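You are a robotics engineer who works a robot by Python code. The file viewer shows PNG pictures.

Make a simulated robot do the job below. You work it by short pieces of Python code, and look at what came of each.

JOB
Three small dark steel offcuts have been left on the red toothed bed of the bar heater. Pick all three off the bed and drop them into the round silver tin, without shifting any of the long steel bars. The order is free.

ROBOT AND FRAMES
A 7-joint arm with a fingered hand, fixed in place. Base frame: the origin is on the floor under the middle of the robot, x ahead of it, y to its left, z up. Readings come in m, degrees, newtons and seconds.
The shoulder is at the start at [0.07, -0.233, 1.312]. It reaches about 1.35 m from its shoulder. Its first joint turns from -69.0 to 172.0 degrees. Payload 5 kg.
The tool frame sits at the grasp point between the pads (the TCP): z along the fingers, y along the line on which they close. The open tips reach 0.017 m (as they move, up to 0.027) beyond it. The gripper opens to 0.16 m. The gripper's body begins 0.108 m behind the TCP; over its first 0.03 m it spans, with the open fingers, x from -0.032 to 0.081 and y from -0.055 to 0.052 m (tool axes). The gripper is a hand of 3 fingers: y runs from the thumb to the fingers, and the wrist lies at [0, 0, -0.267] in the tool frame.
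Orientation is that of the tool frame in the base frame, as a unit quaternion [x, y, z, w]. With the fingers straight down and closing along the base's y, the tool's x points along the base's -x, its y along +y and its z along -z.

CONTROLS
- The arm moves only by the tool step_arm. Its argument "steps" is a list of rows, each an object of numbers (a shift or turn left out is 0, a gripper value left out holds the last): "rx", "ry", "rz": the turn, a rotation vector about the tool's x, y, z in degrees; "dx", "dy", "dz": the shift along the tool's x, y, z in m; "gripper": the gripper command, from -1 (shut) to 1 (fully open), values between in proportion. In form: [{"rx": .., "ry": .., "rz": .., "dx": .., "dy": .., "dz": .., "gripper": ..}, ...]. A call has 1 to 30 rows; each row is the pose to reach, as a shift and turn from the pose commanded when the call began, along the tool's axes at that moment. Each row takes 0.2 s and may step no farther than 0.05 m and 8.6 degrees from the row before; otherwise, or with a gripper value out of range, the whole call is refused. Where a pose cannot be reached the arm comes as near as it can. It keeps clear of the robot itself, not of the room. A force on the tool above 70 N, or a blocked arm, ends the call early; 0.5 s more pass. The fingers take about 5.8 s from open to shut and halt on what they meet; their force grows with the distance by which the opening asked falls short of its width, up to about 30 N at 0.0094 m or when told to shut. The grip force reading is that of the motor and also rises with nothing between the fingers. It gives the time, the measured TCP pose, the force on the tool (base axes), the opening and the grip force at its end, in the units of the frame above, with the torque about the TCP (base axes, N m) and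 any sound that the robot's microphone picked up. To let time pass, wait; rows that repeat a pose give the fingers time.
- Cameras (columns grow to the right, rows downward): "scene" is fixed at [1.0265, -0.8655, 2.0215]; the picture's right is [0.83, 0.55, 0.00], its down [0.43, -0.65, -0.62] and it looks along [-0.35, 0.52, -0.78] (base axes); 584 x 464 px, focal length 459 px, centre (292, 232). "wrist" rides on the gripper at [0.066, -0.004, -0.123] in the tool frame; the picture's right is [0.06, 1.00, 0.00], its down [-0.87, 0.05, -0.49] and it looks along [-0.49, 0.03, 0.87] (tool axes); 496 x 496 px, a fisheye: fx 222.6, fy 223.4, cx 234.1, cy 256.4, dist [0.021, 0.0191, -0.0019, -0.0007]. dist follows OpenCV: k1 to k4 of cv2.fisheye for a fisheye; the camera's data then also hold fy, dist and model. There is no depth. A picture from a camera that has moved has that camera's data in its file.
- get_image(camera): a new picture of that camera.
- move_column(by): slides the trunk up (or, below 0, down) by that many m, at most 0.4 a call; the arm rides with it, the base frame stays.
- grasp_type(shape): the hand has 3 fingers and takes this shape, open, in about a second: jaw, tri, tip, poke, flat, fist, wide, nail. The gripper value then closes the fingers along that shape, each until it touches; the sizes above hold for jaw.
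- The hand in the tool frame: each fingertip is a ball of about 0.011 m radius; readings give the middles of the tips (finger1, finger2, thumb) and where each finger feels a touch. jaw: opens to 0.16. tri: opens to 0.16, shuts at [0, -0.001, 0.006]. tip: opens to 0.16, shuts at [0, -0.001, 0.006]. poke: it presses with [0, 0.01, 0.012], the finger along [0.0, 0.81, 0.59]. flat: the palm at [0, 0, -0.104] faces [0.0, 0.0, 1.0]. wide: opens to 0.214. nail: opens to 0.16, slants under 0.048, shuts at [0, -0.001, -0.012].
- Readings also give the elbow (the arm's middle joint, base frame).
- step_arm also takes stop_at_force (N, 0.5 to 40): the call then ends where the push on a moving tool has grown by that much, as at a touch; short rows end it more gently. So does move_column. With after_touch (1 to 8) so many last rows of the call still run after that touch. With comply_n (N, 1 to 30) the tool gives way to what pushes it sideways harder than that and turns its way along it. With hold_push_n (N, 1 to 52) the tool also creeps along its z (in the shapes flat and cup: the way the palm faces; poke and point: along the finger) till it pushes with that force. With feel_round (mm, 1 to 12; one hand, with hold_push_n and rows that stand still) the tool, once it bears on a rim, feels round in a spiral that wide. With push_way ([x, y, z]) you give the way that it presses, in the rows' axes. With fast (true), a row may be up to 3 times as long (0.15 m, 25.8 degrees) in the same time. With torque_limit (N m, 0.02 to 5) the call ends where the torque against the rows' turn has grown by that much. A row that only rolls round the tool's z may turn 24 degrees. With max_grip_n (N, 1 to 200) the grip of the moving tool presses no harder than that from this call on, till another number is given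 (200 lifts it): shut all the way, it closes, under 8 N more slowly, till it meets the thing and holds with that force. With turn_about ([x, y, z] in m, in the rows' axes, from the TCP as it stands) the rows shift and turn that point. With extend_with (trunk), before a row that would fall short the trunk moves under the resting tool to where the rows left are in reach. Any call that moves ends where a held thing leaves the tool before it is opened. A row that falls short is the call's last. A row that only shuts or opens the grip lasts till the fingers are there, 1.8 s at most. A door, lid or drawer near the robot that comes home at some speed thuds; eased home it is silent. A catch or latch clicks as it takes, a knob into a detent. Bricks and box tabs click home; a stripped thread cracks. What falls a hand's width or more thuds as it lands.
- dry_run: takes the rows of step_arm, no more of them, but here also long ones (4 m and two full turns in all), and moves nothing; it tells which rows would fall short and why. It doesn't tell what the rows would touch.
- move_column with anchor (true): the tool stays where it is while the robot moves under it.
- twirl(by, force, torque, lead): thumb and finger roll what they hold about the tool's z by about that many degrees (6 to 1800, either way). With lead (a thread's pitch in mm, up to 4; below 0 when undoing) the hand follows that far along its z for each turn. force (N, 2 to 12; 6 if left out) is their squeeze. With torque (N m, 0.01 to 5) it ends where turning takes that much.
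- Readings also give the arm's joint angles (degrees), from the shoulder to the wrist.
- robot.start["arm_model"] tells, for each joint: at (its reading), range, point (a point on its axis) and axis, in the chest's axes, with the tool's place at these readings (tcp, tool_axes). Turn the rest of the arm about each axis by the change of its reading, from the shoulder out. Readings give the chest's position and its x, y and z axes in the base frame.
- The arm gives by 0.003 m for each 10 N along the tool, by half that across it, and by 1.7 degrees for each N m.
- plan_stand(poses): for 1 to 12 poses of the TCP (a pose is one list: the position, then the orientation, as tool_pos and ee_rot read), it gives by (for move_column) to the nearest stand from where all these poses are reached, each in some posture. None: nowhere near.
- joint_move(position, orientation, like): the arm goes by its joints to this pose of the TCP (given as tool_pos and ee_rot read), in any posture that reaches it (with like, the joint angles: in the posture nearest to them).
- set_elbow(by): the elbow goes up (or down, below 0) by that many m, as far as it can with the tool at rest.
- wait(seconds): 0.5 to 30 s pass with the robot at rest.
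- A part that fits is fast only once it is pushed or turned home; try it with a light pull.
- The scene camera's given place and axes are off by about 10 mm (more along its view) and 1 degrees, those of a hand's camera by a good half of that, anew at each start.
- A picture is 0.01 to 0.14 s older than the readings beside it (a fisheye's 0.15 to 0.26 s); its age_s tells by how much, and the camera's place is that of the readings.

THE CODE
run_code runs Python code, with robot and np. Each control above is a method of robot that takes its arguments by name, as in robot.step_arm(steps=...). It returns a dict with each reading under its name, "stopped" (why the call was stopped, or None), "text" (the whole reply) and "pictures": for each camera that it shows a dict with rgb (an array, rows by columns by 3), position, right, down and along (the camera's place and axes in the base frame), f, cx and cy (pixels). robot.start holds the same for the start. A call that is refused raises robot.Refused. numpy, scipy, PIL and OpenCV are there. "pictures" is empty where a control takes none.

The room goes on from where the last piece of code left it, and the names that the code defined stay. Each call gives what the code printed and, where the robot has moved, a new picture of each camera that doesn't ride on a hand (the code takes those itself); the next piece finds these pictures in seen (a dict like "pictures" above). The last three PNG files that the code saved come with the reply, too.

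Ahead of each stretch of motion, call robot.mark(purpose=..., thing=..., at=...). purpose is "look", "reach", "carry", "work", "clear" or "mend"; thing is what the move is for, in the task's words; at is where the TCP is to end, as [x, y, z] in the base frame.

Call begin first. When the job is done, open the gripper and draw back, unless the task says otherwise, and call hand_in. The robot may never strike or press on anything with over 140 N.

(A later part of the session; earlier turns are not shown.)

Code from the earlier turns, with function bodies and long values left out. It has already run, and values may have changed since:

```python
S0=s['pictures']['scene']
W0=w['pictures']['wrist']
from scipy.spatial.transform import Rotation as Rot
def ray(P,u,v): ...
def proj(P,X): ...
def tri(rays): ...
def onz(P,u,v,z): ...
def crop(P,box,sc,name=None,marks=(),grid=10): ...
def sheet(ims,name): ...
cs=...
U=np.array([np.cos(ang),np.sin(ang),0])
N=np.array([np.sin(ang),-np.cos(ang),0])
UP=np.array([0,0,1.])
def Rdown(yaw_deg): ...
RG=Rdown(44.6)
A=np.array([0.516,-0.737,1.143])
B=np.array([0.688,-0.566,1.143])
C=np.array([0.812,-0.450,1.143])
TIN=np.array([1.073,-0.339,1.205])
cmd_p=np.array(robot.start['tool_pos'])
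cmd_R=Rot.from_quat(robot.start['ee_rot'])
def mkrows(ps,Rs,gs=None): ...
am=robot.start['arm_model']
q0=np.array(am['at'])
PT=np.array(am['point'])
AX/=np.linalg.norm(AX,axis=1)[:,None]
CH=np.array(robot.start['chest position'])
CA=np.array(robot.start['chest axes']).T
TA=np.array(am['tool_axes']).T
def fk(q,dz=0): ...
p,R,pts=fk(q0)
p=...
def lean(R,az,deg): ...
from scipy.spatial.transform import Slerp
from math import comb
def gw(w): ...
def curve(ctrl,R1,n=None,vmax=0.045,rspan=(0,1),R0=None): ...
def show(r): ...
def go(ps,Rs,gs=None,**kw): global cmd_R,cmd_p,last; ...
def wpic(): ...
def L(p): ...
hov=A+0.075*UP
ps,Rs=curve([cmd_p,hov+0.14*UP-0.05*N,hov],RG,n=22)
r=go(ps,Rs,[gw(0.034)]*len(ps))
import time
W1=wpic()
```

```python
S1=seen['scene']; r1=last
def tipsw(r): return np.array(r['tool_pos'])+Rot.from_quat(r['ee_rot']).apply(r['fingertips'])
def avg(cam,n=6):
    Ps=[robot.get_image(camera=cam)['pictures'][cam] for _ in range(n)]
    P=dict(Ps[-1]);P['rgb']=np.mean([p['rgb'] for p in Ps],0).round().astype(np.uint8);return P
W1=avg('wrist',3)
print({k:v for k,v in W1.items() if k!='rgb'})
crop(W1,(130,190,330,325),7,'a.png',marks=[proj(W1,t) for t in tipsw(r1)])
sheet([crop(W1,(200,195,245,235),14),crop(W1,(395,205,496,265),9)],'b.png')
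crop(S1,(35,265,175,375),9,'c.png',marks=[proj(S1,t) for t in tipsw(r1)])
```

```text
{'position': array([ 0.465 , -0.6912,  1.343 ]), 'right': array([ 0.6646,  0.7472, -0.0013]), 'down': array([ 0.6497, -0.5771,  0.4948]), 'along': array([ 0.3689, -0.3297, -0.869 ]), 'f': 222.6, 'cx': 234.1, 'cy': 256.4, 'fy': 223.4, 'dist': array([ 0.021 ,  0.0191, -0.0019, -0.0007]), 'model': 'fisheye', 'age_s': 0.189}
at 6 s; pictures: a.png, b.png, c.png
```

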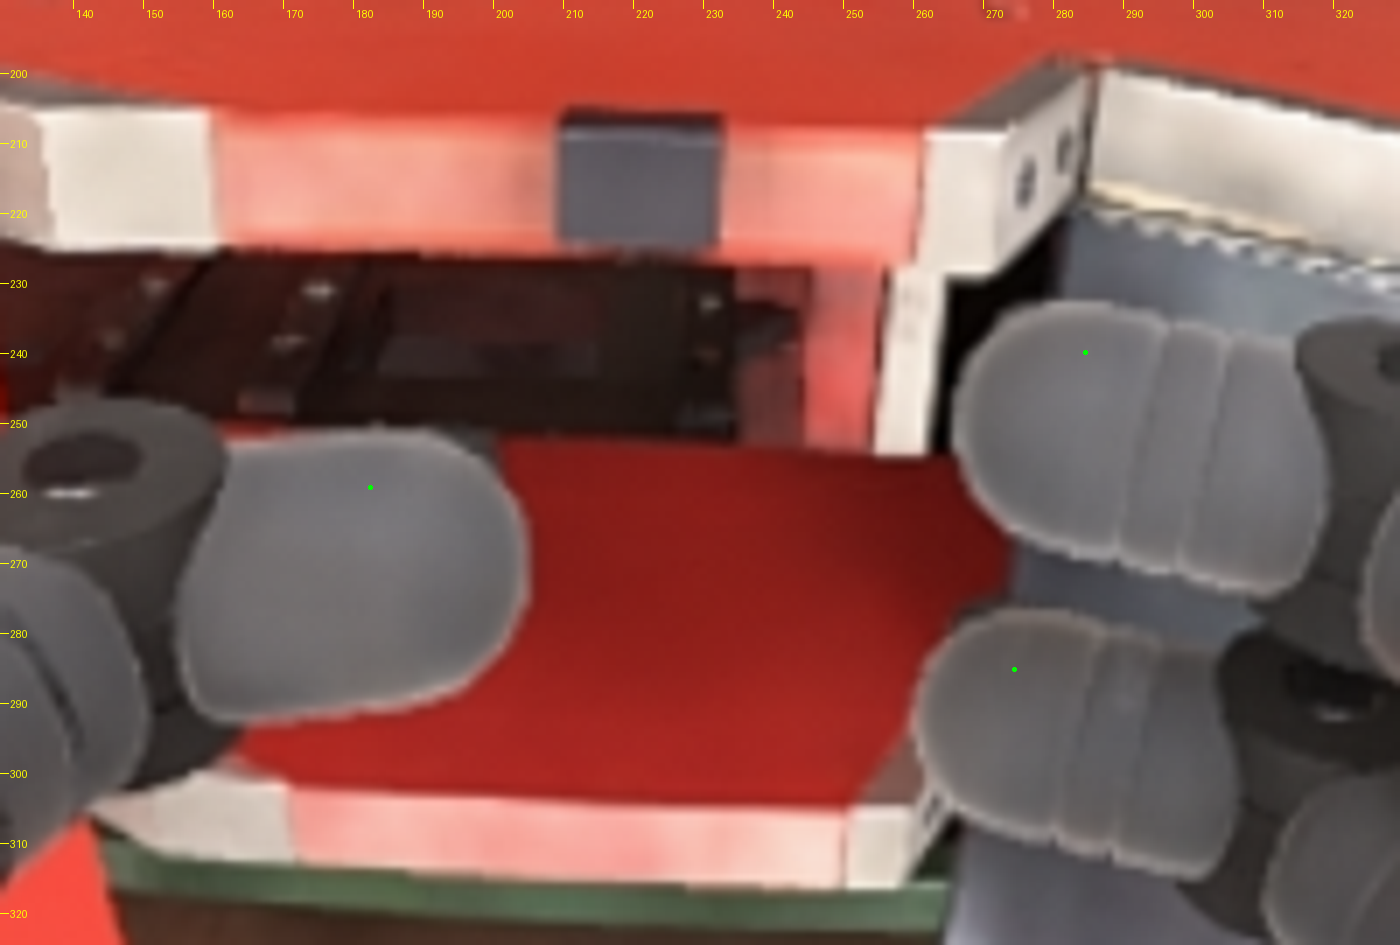

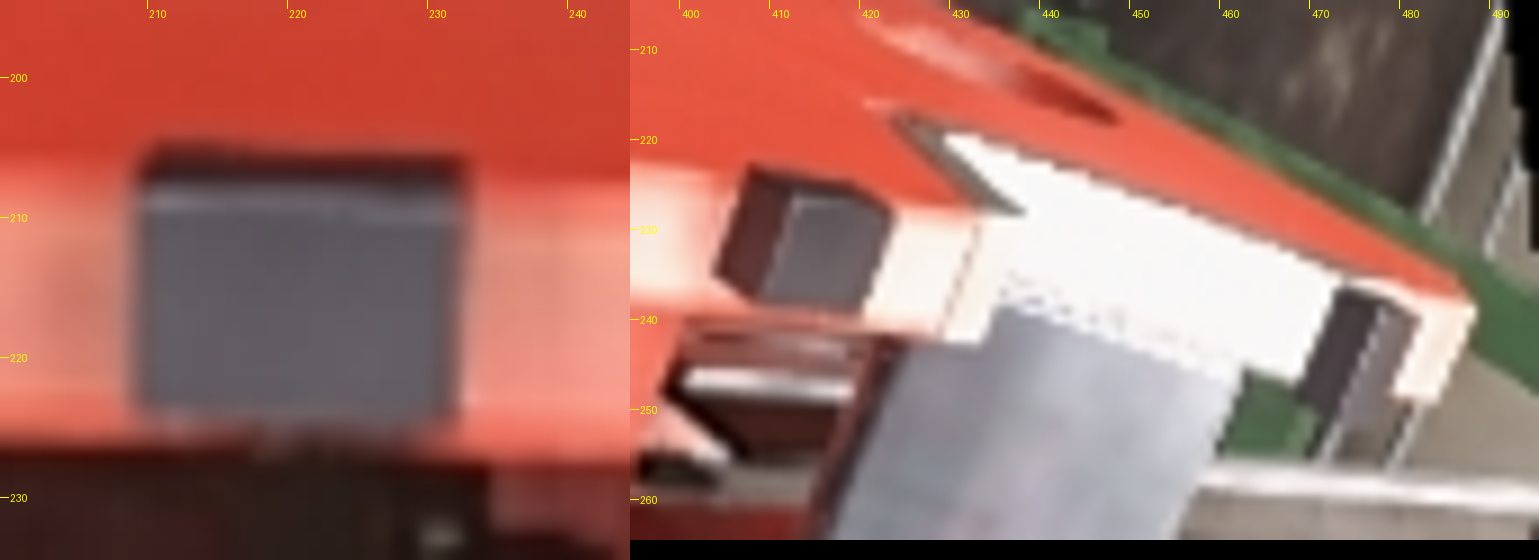

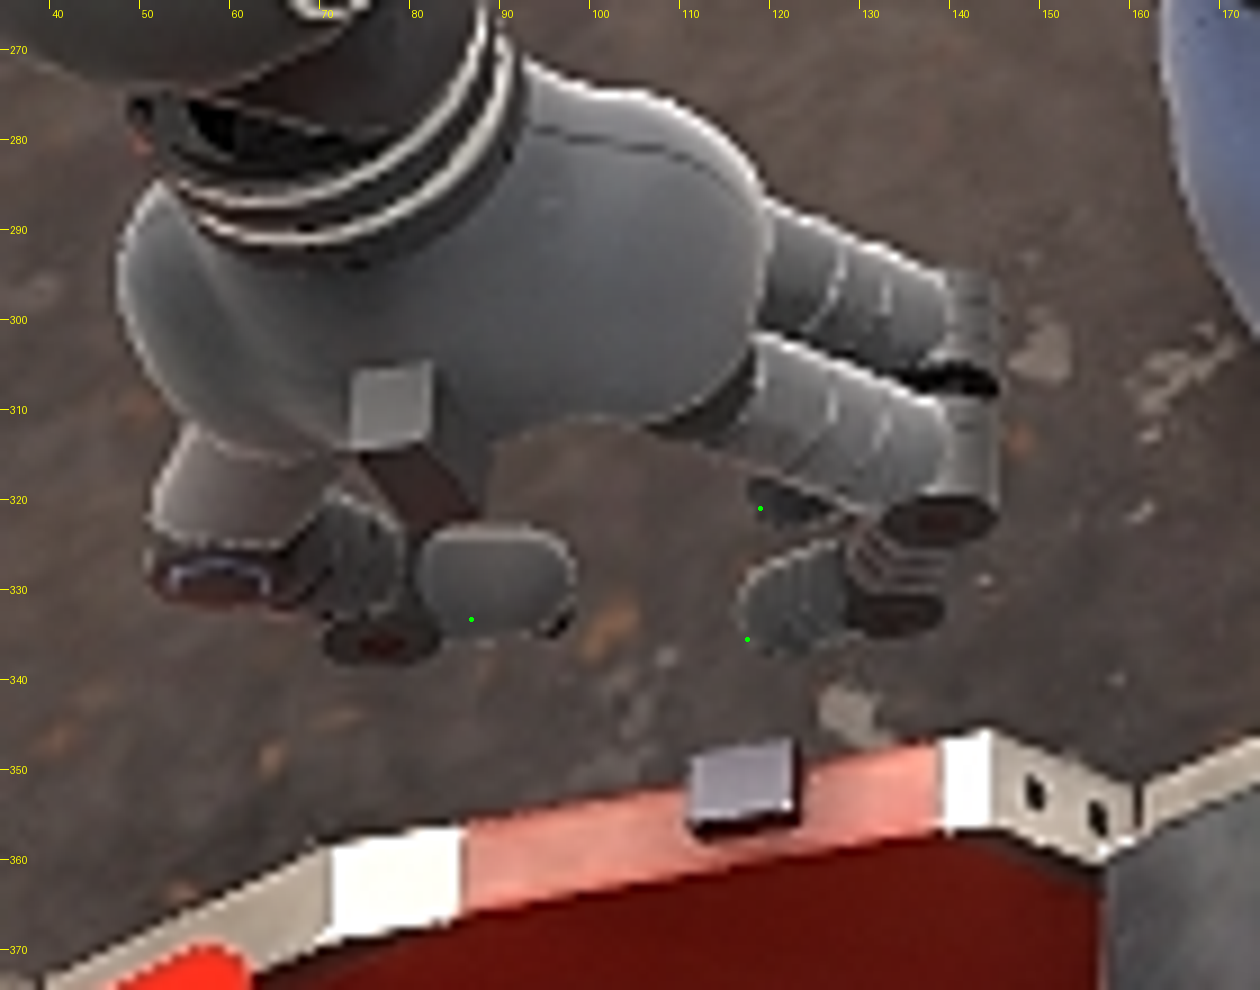

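```python
r0=robot.start
sheet([crop(W0,(80,225,135,280),9,marks=[proj(W0,t) for t in tipsw(r0)]),crop(W0,(325,220,395,300),9,marks=[proj(W0,t) for t in tipsw(r0)]),crop(W0,(28,175,68,215),10)],'a.png')
sheet([crop(W0,(150,175,215,240),7),crop(W1,(360,105,410,195),7),crop(S0,(255,295,310,345),9)],'b.png')
sheet([crop(W0,(230,45,325,120),6),crop(W1,(245,5,335,50),6),crop(S0,(200,210,280,305),5)],'c.png')
```

```text
at 6 s; pictures: a.png, b.png, c.png
```

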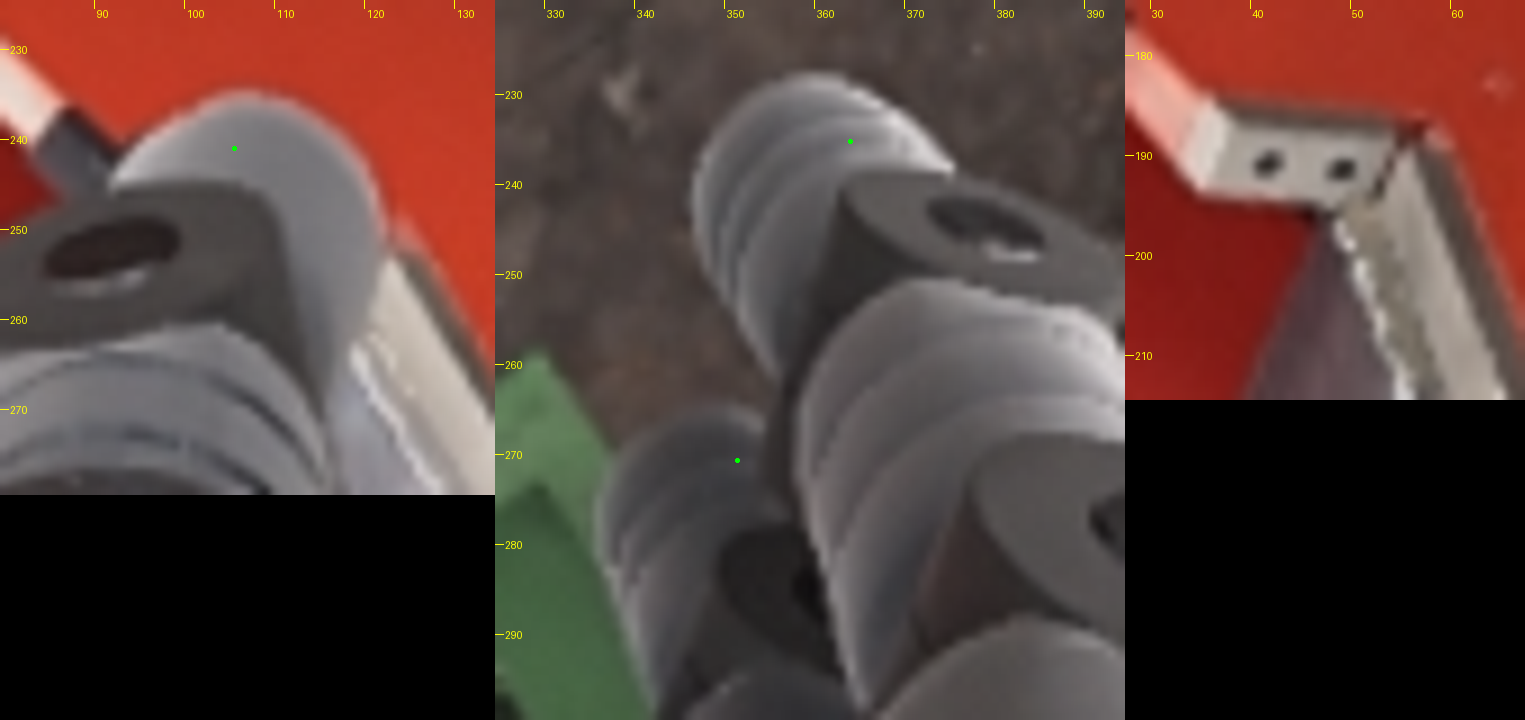

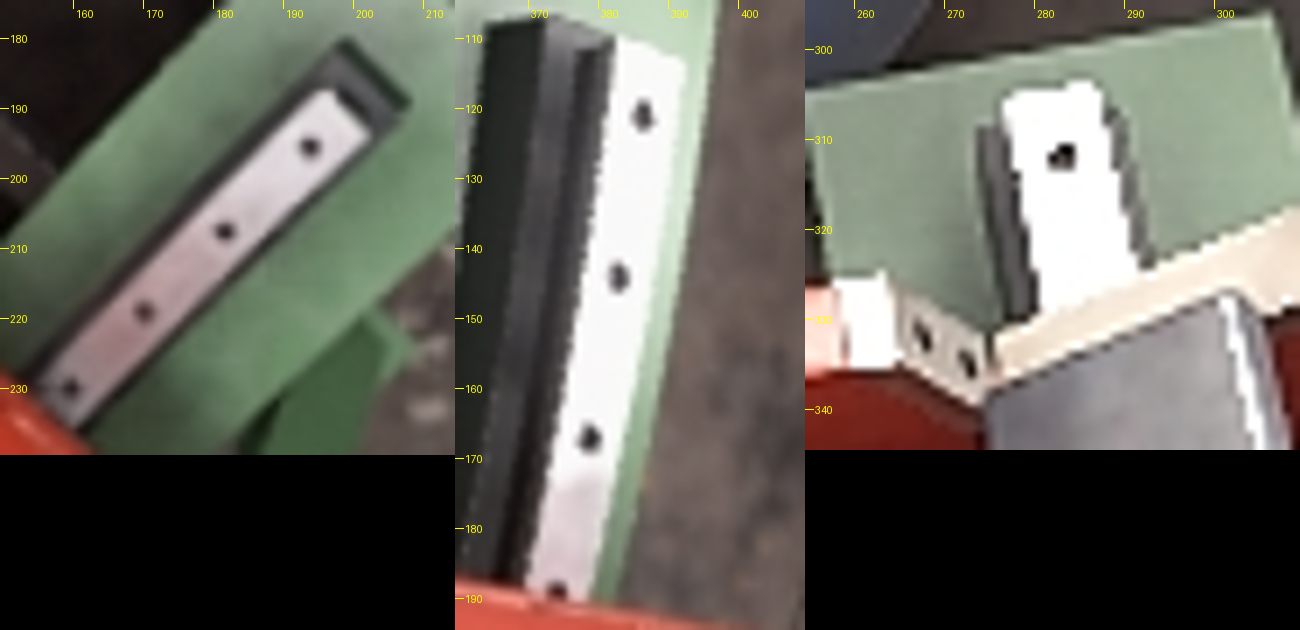

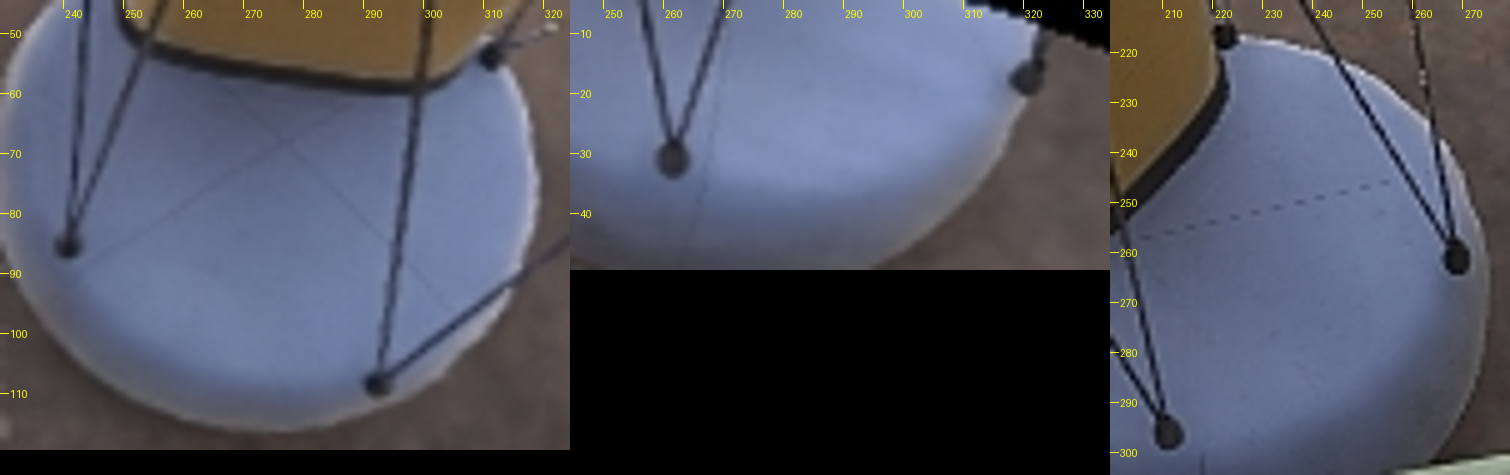

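```python
from scipy.optimize import least_squares
def corr(P,x):
    M=np.c_[P['right'],P['down'],P['along']]
    Q=dict(P);Q['position']=P['position']+M@x[:3]
    M2=M@Rot.from_rotvec(x[3:6]).as_matrix();Q['right'],Q['down'],Q['along']=M2.T
    return Q
views={'S':S0,'W0':W0,'W1':W1}
obs={
'A':{'S':(116.7,351.25),'W0':(21.6,177.4),'W1':(220.65,216.4)},
'B':{'S':(236.2,330.3),'W1':(416.4,232.9)},
'C':{'S':(316.1,319.0),'W0':(138.6,289.7),'W1':(475.9,247.6)},
'h1':{'S':(149.5,352.6),'W0':(41.8,190.8),'W1':(276.0,215.6)},
'h2':{'S':(156.5,355.4),'W0':(49.1,191.3),'W1':(281.5,211.0)},
'g1':{'S':(283.2,311.8),'W0':(193.8,195.5),'W1':(386.4,121.0)},
'g2':{'W0':(181.6,207.5),'W1':(382.9,144.0)},
'g3':{'W0':(170.2,219.1),'W1':(378.8,167.1)},
'k1':{'S':(211.2,296.2),'W0':(240.8,85.4),'W1':(261.7,31.0)},
'k2':{'S':(269.0,261.3),'W0':(292.3,108.4),'W1':(320.8,17.6)},
'k3':{'S':(222.6,216.8),'W0':(311.1,53.7)},
'p1':{'S':(85.7,356.4),'W1':(159.4,204.7)},
'p2':{'S':(85.8,366.4),'W1':(160.6,225.0)},
'p3':{'S':(138.8,346.8),'W1':(261.8,208.0)},
'p4':{'S':(139.3,356.7),'W1':(260.5,227.6)},
'tin':{'S':(460.4,328.6),'W0':(187.4,374.3)},
}
t1=tipsw(r1);t0=tipsw(r0)
known=[('W1',t1[0],(283.7,250.8),1),('W1',t1[1],(276.2,292.6),1),('W1',t1[2],(185.5,270.7),1),
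('W0',t0[0],(360.5,242.0),1.5),('W0',t0[1],(348.8,278),1.5),('W0',t0[2],(106.5,250.5),1.5),
('S',t1[1],(122.0,332.0),1),('S',t1[2],(92.2,329.2),1)]
def ba(verbose=True):
    global XS,XW,PTS
    names=list(obs)
    X0=np.array([tri([ray(views[v],*uv) for v,uv in obs[n].items()])[0] for n in names])
    def res(x):
        V={k:corr(P,x[:6] if k=='S' else x[6:12]) for k,P in views.items()}
        X=x[12:].reshape(-1,3);r=[]
        for n,p in zip(names,X):
            for v,uv in obs[n].items(): r+=list((proj(V[v],p)-uv)/0.5)
        for v,p,uv,s in known: r+=list((proj(V[v],p)-uv)/s)
        r+=list(x[:3]/[.01,.01,.02])+list(x[3:6]/np.radians(1))+list(x[6:9]/.006)+list(x[9:12]/np.radians(.6))
        return np.array(r)
    s=least_squares(res,np.r_[np.zeros(12),X0.ravel()],loss='soft_l1',f_scale=2,x_scale=0.01)
    XS,XW=s.x[:6],s.x[6:12];PTS=dict(zip(names,s.x[12:].reshape(-1,3)))
    sd=np.sqrt(np.diag(np.linalg.inv(s.jac.T@s.jac)))
    print('S',XS[:3].round(4),np.degrees(XS[3:]).round(2),'W',XW[:3].round(4),np.degrees(XW[3:]).round(2),'rms',np.sqrt(np.mean(s.fun**2)))
    for i,n in enumerate(names): print(n,PTS[n].round(4),sd[12+3*i:15+3*i].round(4),'u,n',round(PTS[n]@U,4),round(PTS[n]@N,4))
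    if verbose: print(s.fun.round(1))
ba()
Sc=corr(S0,XS);W1c=corr(W1,XW)
for nm,P,c,z in (('A',W1c,[(209.3,207.5),(232.6,208.3),(232.1,225.0),(208.9,224.4)],PTS['A'][2]),('A',Sc,cs['A'],PTS['A'][2]),('B',Sc,cs['B'],PTS['B'][2]),('C',Sc,cs['C'],PTS['C'][2])):
    p=np.array([onz(P,*q,z) for q in c]);e=np.roll(p,-1,0)-p
    print(nm,p.mean(0).round(4),np.linalg.norm(e,axis=1).round(4),np.degrees(np.arctan2(e[:,1],e[:,0])).round(1))
```

```text
S [-0.0008 -0.0072 -0.0091] [-0.57 -0.21 -0.24] W [-0.0016 -0.0054 -0.0029] [0.32 0.39 0.86] rms 0.5014485124644876
A [ 0.5062 -0.7454  1.1319] [0.0009 0.0008 0.002 ] u,n -0.163 0.8862
B [ 0.6822 -0.5693  1.133 ] [0.0017 0.0012 0.0016] u,n 0.086 0.8843
C [ 0.8101 -0.454   1.1338] [0.0021 0.0015 0.0016] u,n 0.258 0.8921
h1 [ 0.5521 -0.7053  1.1079] [0.0011 0.0008 0.0018] u,n -0.1021 0.8899
h2 [ 0.5594 -0.698   1.0889] [0.0012 0.0008 0.0019] u,n -0.0917 0.8898
g1 [ 0.6461 -0.3499  0.8368] [0.003  0.0017 0.0033] u,n 0.2144 0.7028
g2 [ 0.6874 -0.3922  0.8382] [0.0033 0.0019 0.0036] u,n 0.2141 0.7619
g3 [ 0.7297 -0.4344  0.8384] [0.0034 0.002  0.0036] u,n 0.2145 0.8217
k1 [ 0.1326 -0.1985  0.2106] [0.004  0.0038 0.0141] u,n -0.045 0.2344
k2 [0.2379 0.1035 0.2107] [0.0046 0.0062 0.0146] u,n 0.242 0.0933
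k3 [-0.1166  0.1883  0.2236] [0.0098 0.0104 0.0244] u,n 0.0492 -0.216
p1 [ 0.4538 -0.7875  1.1185] [0.0008 0.0011 0.0024] u,n -0.2299 0.8794
p2 [ 0.4702 -0.8032  1.12  ] [0.0008 0.0011 0.0022] u,n -0.2292 0.902
p3 [ 0.5307 -0.7106  1.1202] [0.001  0.0007 0.0021] u,n -0.1211 0.8785
p4 [ 0.5471 -0.7257  1.1195] [0.0011 0.0008 0.0019] u,n -0.12 0.9009
tin [ 1.0737 -0.3407  1.1992] [0.0034 0.0024 0.0029] u,n 0.5253 0.9965
[ 0.2 -0.  -0.  -1.2  0.1  0.4  0.4 -0.9 -0.5  0.3 -0.3  1.  -0.3  1.
  0.5 -1.   0.1 -0.2  0.2  0.1 -0.1  0.1  0.2 -0.4  0.2  0.2 -0.3  0.1
 -0.1 -0.4  0.2  0.1 -0.3  0.3  0.  -0.2  0.1  0.1  0.  -0.1  0.   0.1
  0.2  0.3 -0.2 -0.3  0.2 -0.2 -0.1  0.3  0.   0.   0.1 -0.3 -0.1 -0.
  0.1  0.1  0.6  0.  -0.3  0.  -1.3 -0.   0.7 -0.1  0.4 -0.2 -0.2  0.1
  0.2 -0.1 -0.1  0.   0.1 -0.1 -0.2 -0.2  0.8 -0.7 -1.2  0.8 -0.7 -0.6
  1.1  0.2  0.8 -0.9  0.8  0.8 -0.3  0.7 -0.8  1.2 -0.1 -0.7 -0.5 -0.6
 -0.2 -0.2 -0.3 -0.9 -0.5  0.5  0.6  1.4]
A [ 0.5061 -0.7453  1.1319] [0.0229 0.0176 0.0236 0.0179] [  45.1  -44.  -134.4  134. ]
A [ 0.5061 -0.7455  1.1319] [0.0233 0.0177 0.0229 0.0173] [  44.9  -41.2 -136.2  140.3]
B [ 0.6825 -0.5702  1.133 ] [0.023  0.0179 0.023  0.0178] [  44.6  -46.7 -135.7  133.5]
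C [ 0.8097 -0.4527  1.1338] [0.0167 0.0235 0.0166 0.0239] [  44.   -48.  -134.5  132.3]
at 6 s; pictures: none, as the robot has not moved
```

```python
A=np.array([0.5061,-0.7454,1.1319]); ZR=1.120
def off(): return cmd_p-np.array(last['tool_pos'])
print(off())
tgt=np.array([A[0],A[1],1.139])
robot.mark(purpose='reach',thing='first steel offcut',at=L([A[0],A[1],ZR]))
ps,Rs=curve([cmd_p,tgt+0.04*UP,tgt],RG,n=8)
r2=go(ps,Rs); print(off())
time.sleep(0.4)
W2=avg('wrist',2);W2c=corr(W2,XW);print(W2['position'])
def box(c,lu,ln): return [c+a*lu/2*U+b*ln/2*N for a in(-1,1) for b in(-1,1)]
crop(W2,(130,190,330,325),7,'a.png',marks=[proj(W2c,t) for t in list(tipsw(r2))+box(A,.023,.0177)])
```

```text
[ 0.0027 -0.0009 -0.0018]
time: 8.6
tool_pos: [0.5035, -0.7441, 1.1402]
ee_rot: [0.385, 0.923, -0.002, 0.001]
wrist_force: [-0.5, -0.2, 0.5]
wrist_torque: [-0.02, -0.06, -0.01]
width: 0.0339
grasp_force: 0.0
shape: nail
fingertips: [[0.015, 0.0287, -0.012], [-0.0159, 0.0276, -0.0128], [-0.0005, -0.0289, -0.013]]
joint angles: [3.9, 125.9, -18.4, 108.7, -64.9, 29.0, 63.4]
elbow: [0.0852, -0.6934, 1.6337]
joints allow a turn about the tool's z of: [110.0, -240.0]
trunk travel left (down, up): [-0.702, 0.238]
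chest position: [0.0027, -0.0085, 1.3114]
chest axes: [[1.0, 0.0, -0.002], [0.0, 1.0, 0.0062], [0.002, -0.0062, 1.0]]
[ 0.0026 -0.0013 -0.0012]
[ 0.4552 -0.6997  1.264 ]
at 9 s; pictures: scene, a.png
```

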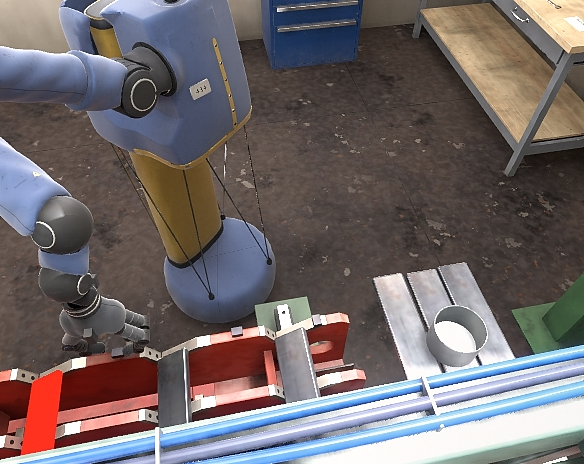

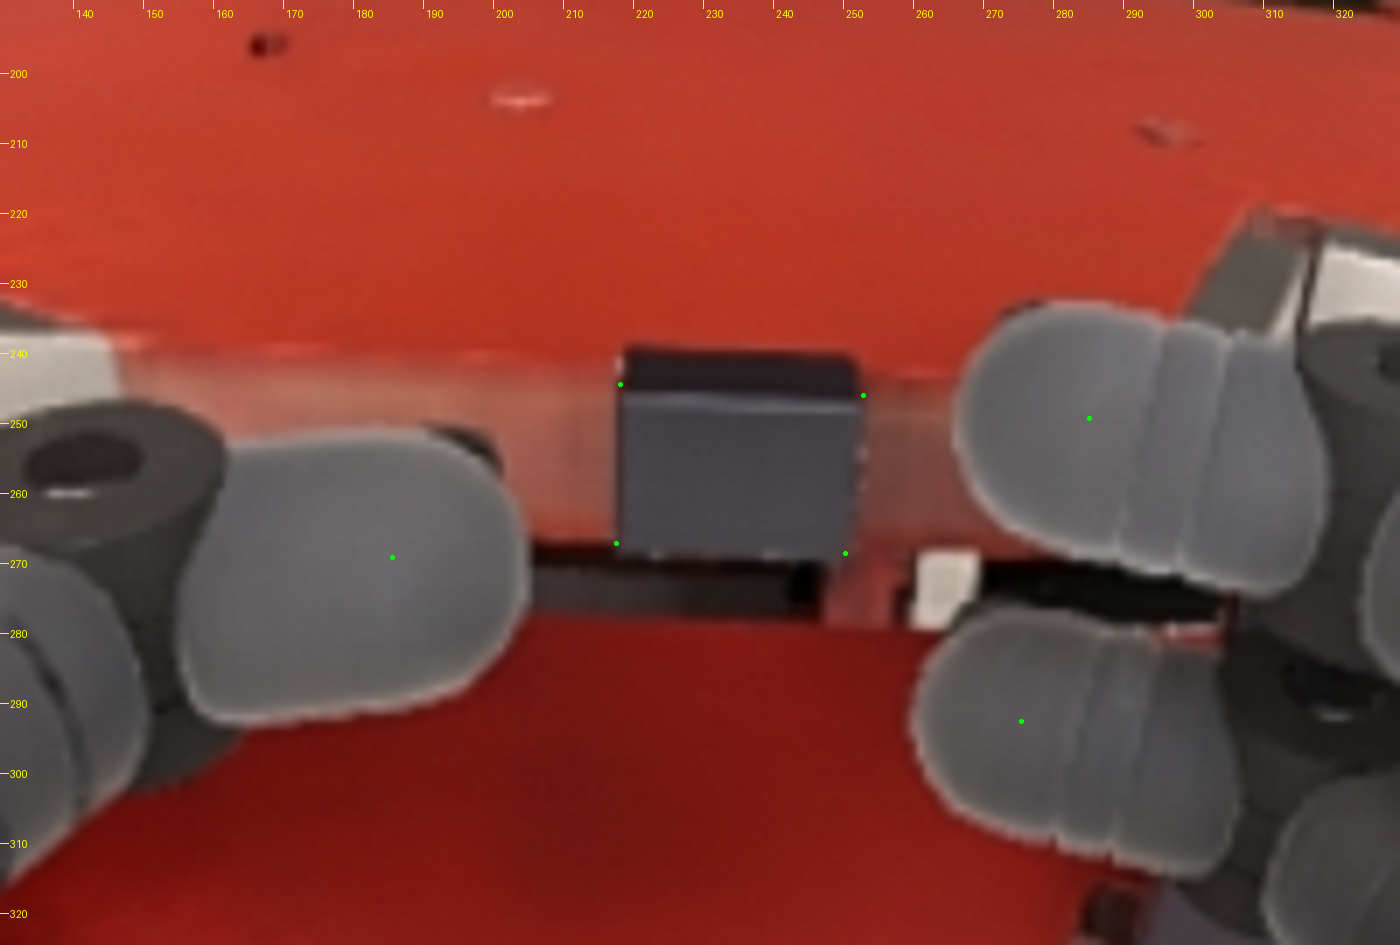

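```python
views['W2']=W2; obs['A']['W2']=(234.9,257.8); obs['p1']['W2']=(145.8,238.0)
ba(False)
A=PTS['A'].copy()
tgt=np.array([A[0],A[1],0])-0.0005*N+off()*[1,1,0]
zs=[1.134,1.129,1.125,1.122,1.120,1.118,1.1165,1.115,1.1135,1.112]
r3=go([tgt+z*UP for z in zs],[RG]*len(zs),stop_at_force=3)
time.sleep(0.4)
W3=avg('wrist',2);W3c=corr(W3,XW)
crop(W3,(130,190,330,325),7,'a.png',marks=[proj(W3c,t) for t in list(tipsw(r3))+box(A,.023,.0177)])
print(Rot.from_quat(r3['ee_rot']).inv().apply(A-r3['tool_pos']))
```

```text
S [-0.0021 -0.0093 -0.0098] [-0.72 -0.09 -0.15] W [-0.0014 -0.0057 -0.0028] [0.18 0.34 0.92] rms 0.5231352147104573
A [ 0.5064 -0.7455  1.1324] [0.0008 0.0007 0.0017] u,n -0.1629 0.8864
B [ 0.6826 -0.5696  1.1329] [0.0016 0.0011 0.0016] u,n 0.0861 0.8849
C [ 0.8109 -0.4546  1.1337] [0.002  0.0014 0.0015] u,n 0.2582 0.893
h1 [ 0.5523 -0.7055  1.1079] [0.0011 0.0008 0.0018] u,n -0.1021 0.8902
h2 [ 0.5597 -0.6982  1.0889] [0.0011 0.0008 0.0018] u,n -0.0917 0.8901
g1 [ 0.6476 -0.3503  0.8357] [0.0029 0.0016 0.0032] u,n 0.2152 0.7042
g2 [ 0.6889 -0.3927  0.8371] [0.0032 0.0018 0.0036] u,n 0.2148 0.7633
g3 [ 0.7312 -0.4351  0.8375] [0.0033 0.0019 0.0036] u,n 0.2151 0.8232
k1 [ 0.1341 -0.198   0.2052] [0.004  0.0036 0.0137] u,n -0.0435 0.2352
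k2 [0.24   0.1051 0.2042] [0.0045 0.006  0.0142] u,n 0.2447 0.0937
k3 [-0.1155  0.191   0.2161] [0.0097 0.0101 0.0241] u,n 0.0519 -0.2171
p1 [ 0.4545 -0.7873  1.1202] [0.0006 0.0011 0.0019] u,n -0.2292 0.8797
p2 [ 0.4702 -0.8031  1.1204] [0.0008 0.0011 0.0021] u,n -0.2291 0.902
p3 [ 0.5308 -0.7107  1.1203] [0.001  0.0007 0.002 ] u,n -0.1211 0.8788
p4 [ 0.5472 -0.7259  1.1197] [0.001  0.0008 0.0019] u,n -0.12 0.9011
tin [ 1.075  -0.3418  1.1998] [0.0033 0.0023 0.0028] u,n 0.5254 0.9981
time: 11.1
tool_pos: [0.5091, -0.7451, 1.1172]
ee_rot: [0.385, 0.923, -0.002, 0.001]
wrist_force: [-0.4, -1.0, 0.9]
wrist_torque: [-0.03, -0.03, 0.0]
width: 0.0343
grasp_force: 0.1
shape: nail
fingertips: [[0.015, 0.0287, -0.012], [-0.0159, 0.0276, -0.0128], [-0.0005, -0.0289, -0.013]]
touch: [-, [-0.0107, 0.0208, -0.0005], -]
joint angles: [2.8, 124.4, -18.5, 108.7, -64.2, 27.1, 63.8]
elbow: [0.0908, -0.7054, 1.6191]
joints allow a turn about the tool's z of: [110.0, -250.0]
trunk travel left (down, up): [-0.702, 0.238]
chest position: [0.0028, -0.0084, 1.3114]
chest axes: [[1.0, 0.0, -0.0021], [0.0, 1.0, 0.0061], [0.0021, -0.0061, 1.0]]
stopped in row 10: the force on the tool changed by as much as was asked; the commanded pose now lies on the row's line, as far along as the tool got
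[ 0.00151586 -0.00226602 -0.01517022]
at 11 s; pictures: scene, a.png
```

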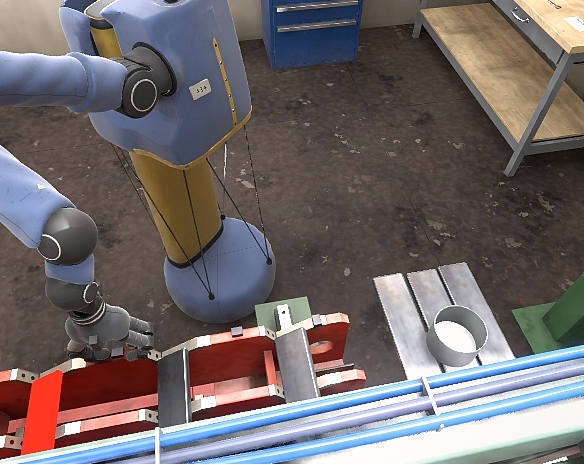

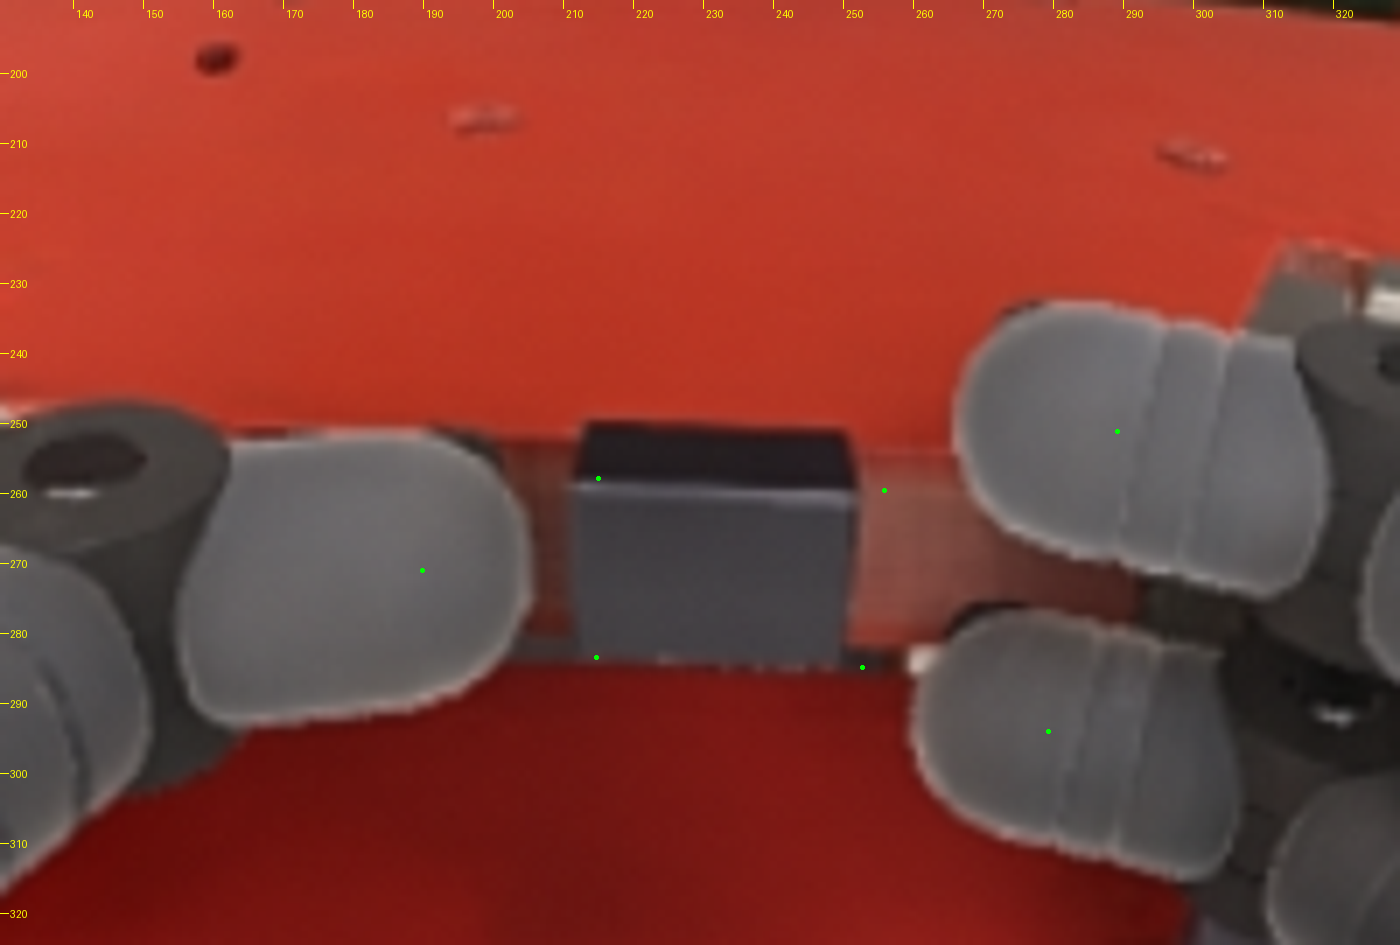

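```python
camoff=Rot.from_quat(r2['ee_rot']).inv().apply(W2['position']-r2['tool_pos']);print(camoff,Rot.from_quat(r1['ee_rot']).inv().apply(W1['position']-r1['tool_pos']),Rot.from_quat(r0['ee_rot']).inv().apply(W0['position']-r0['tool_pos']))
print(W3['position'],W3['along'],W3['position']-RG.apply(camoff))
W3=wpic();W3c=corr(W3,XW)
print(W3['position'],W3['along'],W3['position']-RG.apply(camoff))
crop(W3,(130,190,330,325),7,'a.png',marks=[proj(W3c,t) for t in list(tipsw(r3))+box(A,.023,.0177)])
```

```text
[ 0.06511485 -0.00344436 -0.12401162] [ 0.06547218 -0.00309081 -0.12341386] [ 0.0658     -0.00515319 -0.12341055]
[ 0.4584 -0.7019  1.2407] [ 0.3681 -0.3296 -0.8694] [ 0.50657307 -0.74584501  1.11668838]
[ 0.4584 -0.7019  1.2407] [ 0.3681 -0.3296 -0.8694] [ 0.50657307 -0.74584501  1.11668838]
at 11 s; pictures: a.png
```

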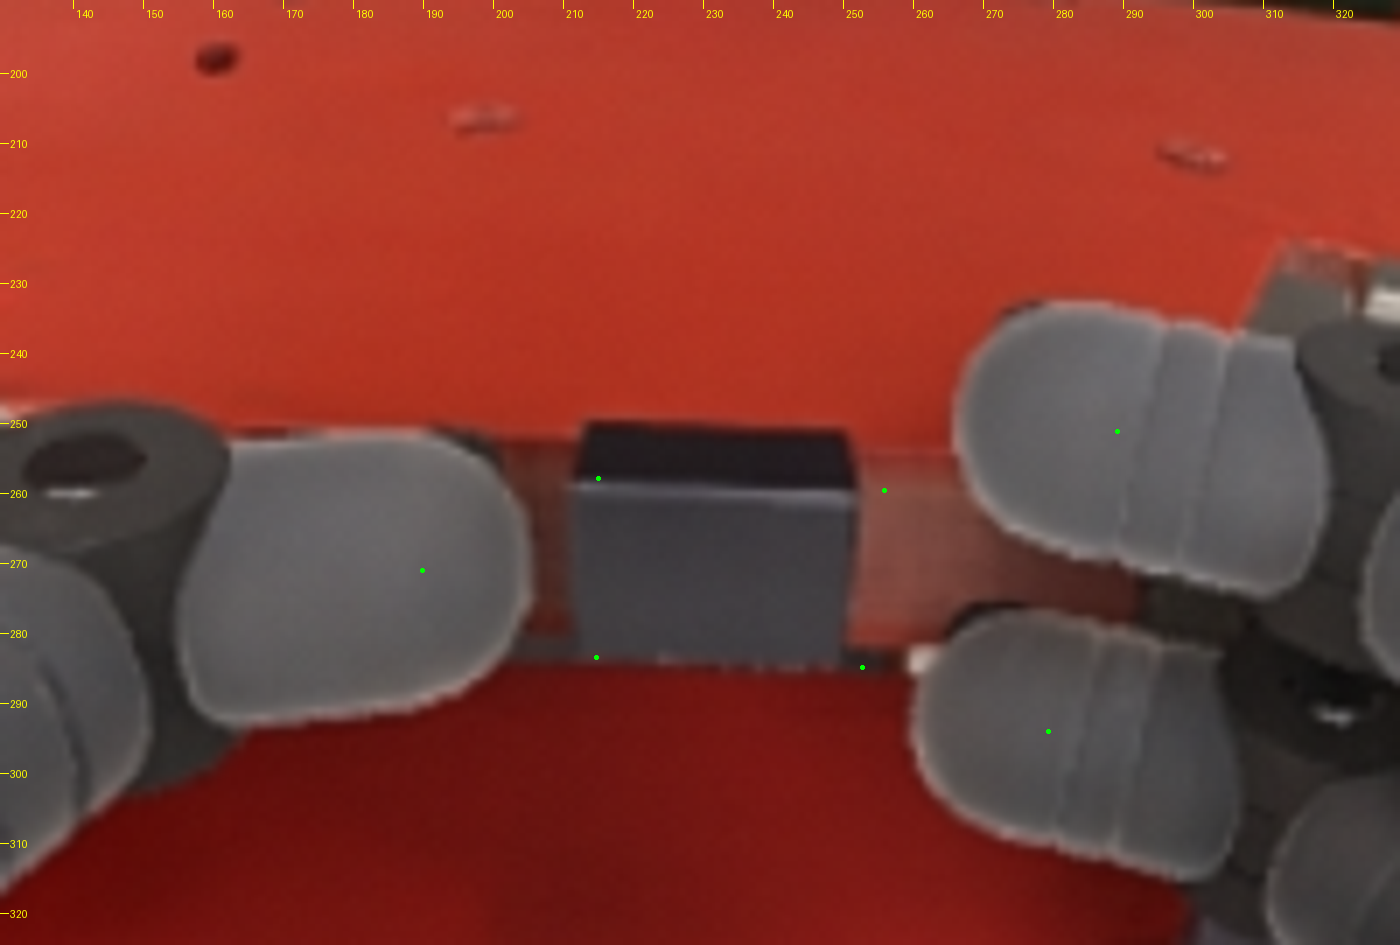

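```python
cmd_R=RG; cmd_p=np.array([tgt[0],tgt[1],1.1165])
robot.mark(purpose='reach',thing='first steel offcut',at=L(cmd_p))
p_keep=cmd_p.copy()
r4=go([cmd_p]*3,[RG]*3,[-1]*3,max_grip_n=6,hold_push_n=2)
cmd_p=np.array([p_keep[0],p_keep[1],cmd_p[2]])
time.sleep(0.3)
W4=wpic();crop(W4,(130,190,330,325),7,'a.png')
```

```text
time: 12.6
tool_pos: [0.5084, -0.746, 1.1181]
ee_rot: [0.385, 0.923, -0.002, 0.001]
wrist_force: [0.3, -0.1, -0.3]
mean force: [0.05, 0.2, 0.89]
wrist_torque: [-0.01, -0.01, 0.0]
width: 0.0181
grasp_force: 6.2
shape: nail
fingertips: [[0.0156, 0.017, -0.0122], [-0.015, 0.0191, -0.0121], [0.0003, -0.0223, -0.0141]]
touch: [[0.0066, 0.0119, -0.0118], [-0.0105, 0.0123, -0.011], [-0.0003, -0.0132, -0.0115]]
joint angles: [2.9, 124.3, -18.6, 108.8, -64.2, 27.0, 63.8]
elbow: [0.0884, -0.7059, 1.6195]
joints allow a turn about the tool's z of: [110.0, -250.0]
trunk travel left (down, up): [-0.702, 0.238]
chest position: [0.0027, -0.0085, 1.3114]
chest axes: [[1.0, 0.0, -0.002], [0.0, 1.0, 0.0062], [0.002, -0.0062, 1.0]]
at 13 s; pictures: scene, a.png
```

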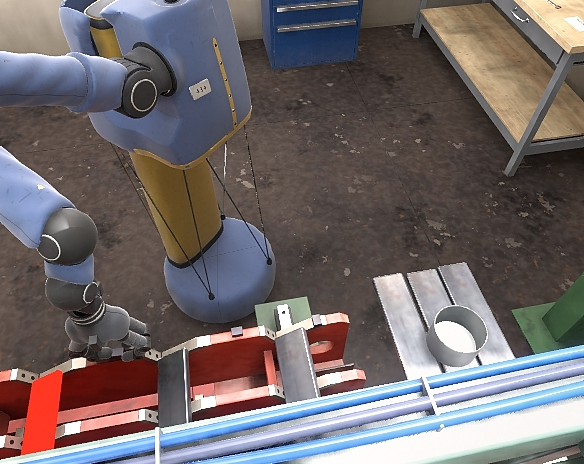

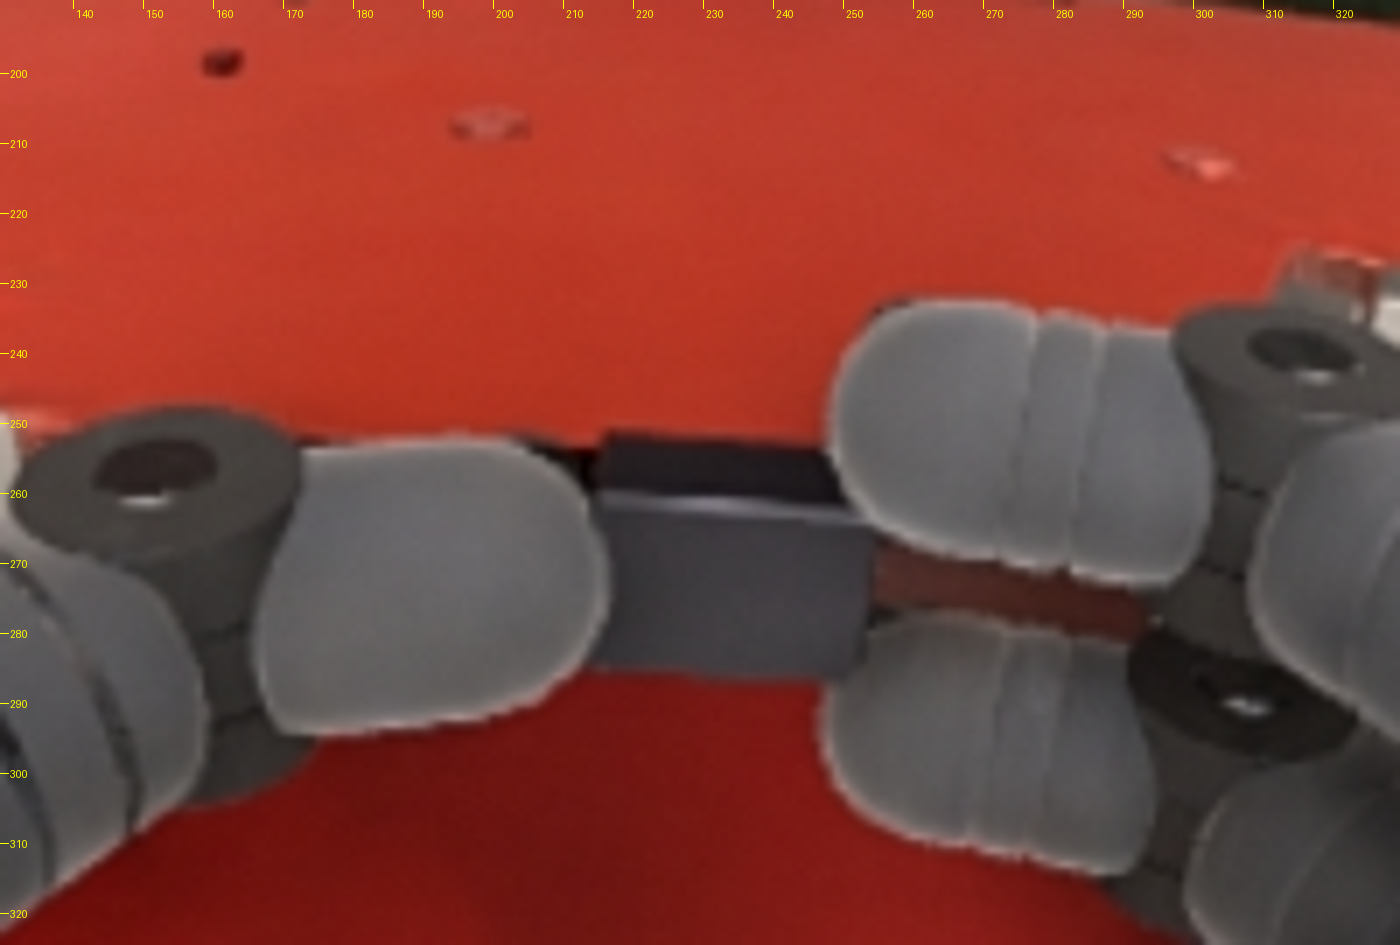

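```python
TIN=np.array([1.074,-0.341,1.199])
robot.mark(purpose='carry',thing='first steel offcut',at=L(TIN))
p=cmd_p.copy()
r5=go([p+z*UP for z in (0.004,0.011,0.019,0.027)],[RG]*4)
time.sleep(0.3)
W5=wpic();crop(W5,(130,190,330,325),7,'a.png')
S5=robot.get_image(camera='scene')['pictures']['scene'];crop(S5,(50,290,170,375),9,'b.png')
```

```text
time: 13.8
tool_pos: [0.5086, -0.746, 1.1457]
ee_rot: [0.385, 0.923, -0.002, 0.001]
wrist_force: [0.6, -0.3, 0.3]
wrist_torque: [-0.02, 0.01, 0.01]
width: 0.0174
grasp_force: 6.4
shape: nail
fingertips: [[0.0156, 0.017, -0.0122], [-0.015, 0.0191, -0.0121], [0.0003, -0.0223, -0.0141]]
touch: [[0.0073, 0.0117, -0.0119], [-0.0112, 0.0131, -0.012], [0.0003, -0.0125, -0.0137]]
joint angles: [3.5, 125.9, -17.8, 108.1, -65.4, 29.2, 63.1]
elbow: [0.0847, -0.6957, 1.6322]
joints allow a turn about the tool's z of: [110.0, -240.0]
trunk travel left (down, up): [-0.702, 0.238]
chest position: [0.0028, -0.0083, 1.3114]
chest axes: [[1.0, 0.0, -0.002], [0.0, 1.0, 0.006], [0.002, -0.006, 1.0]]
at 14 s; pictures: scene, a.png, b.png
```

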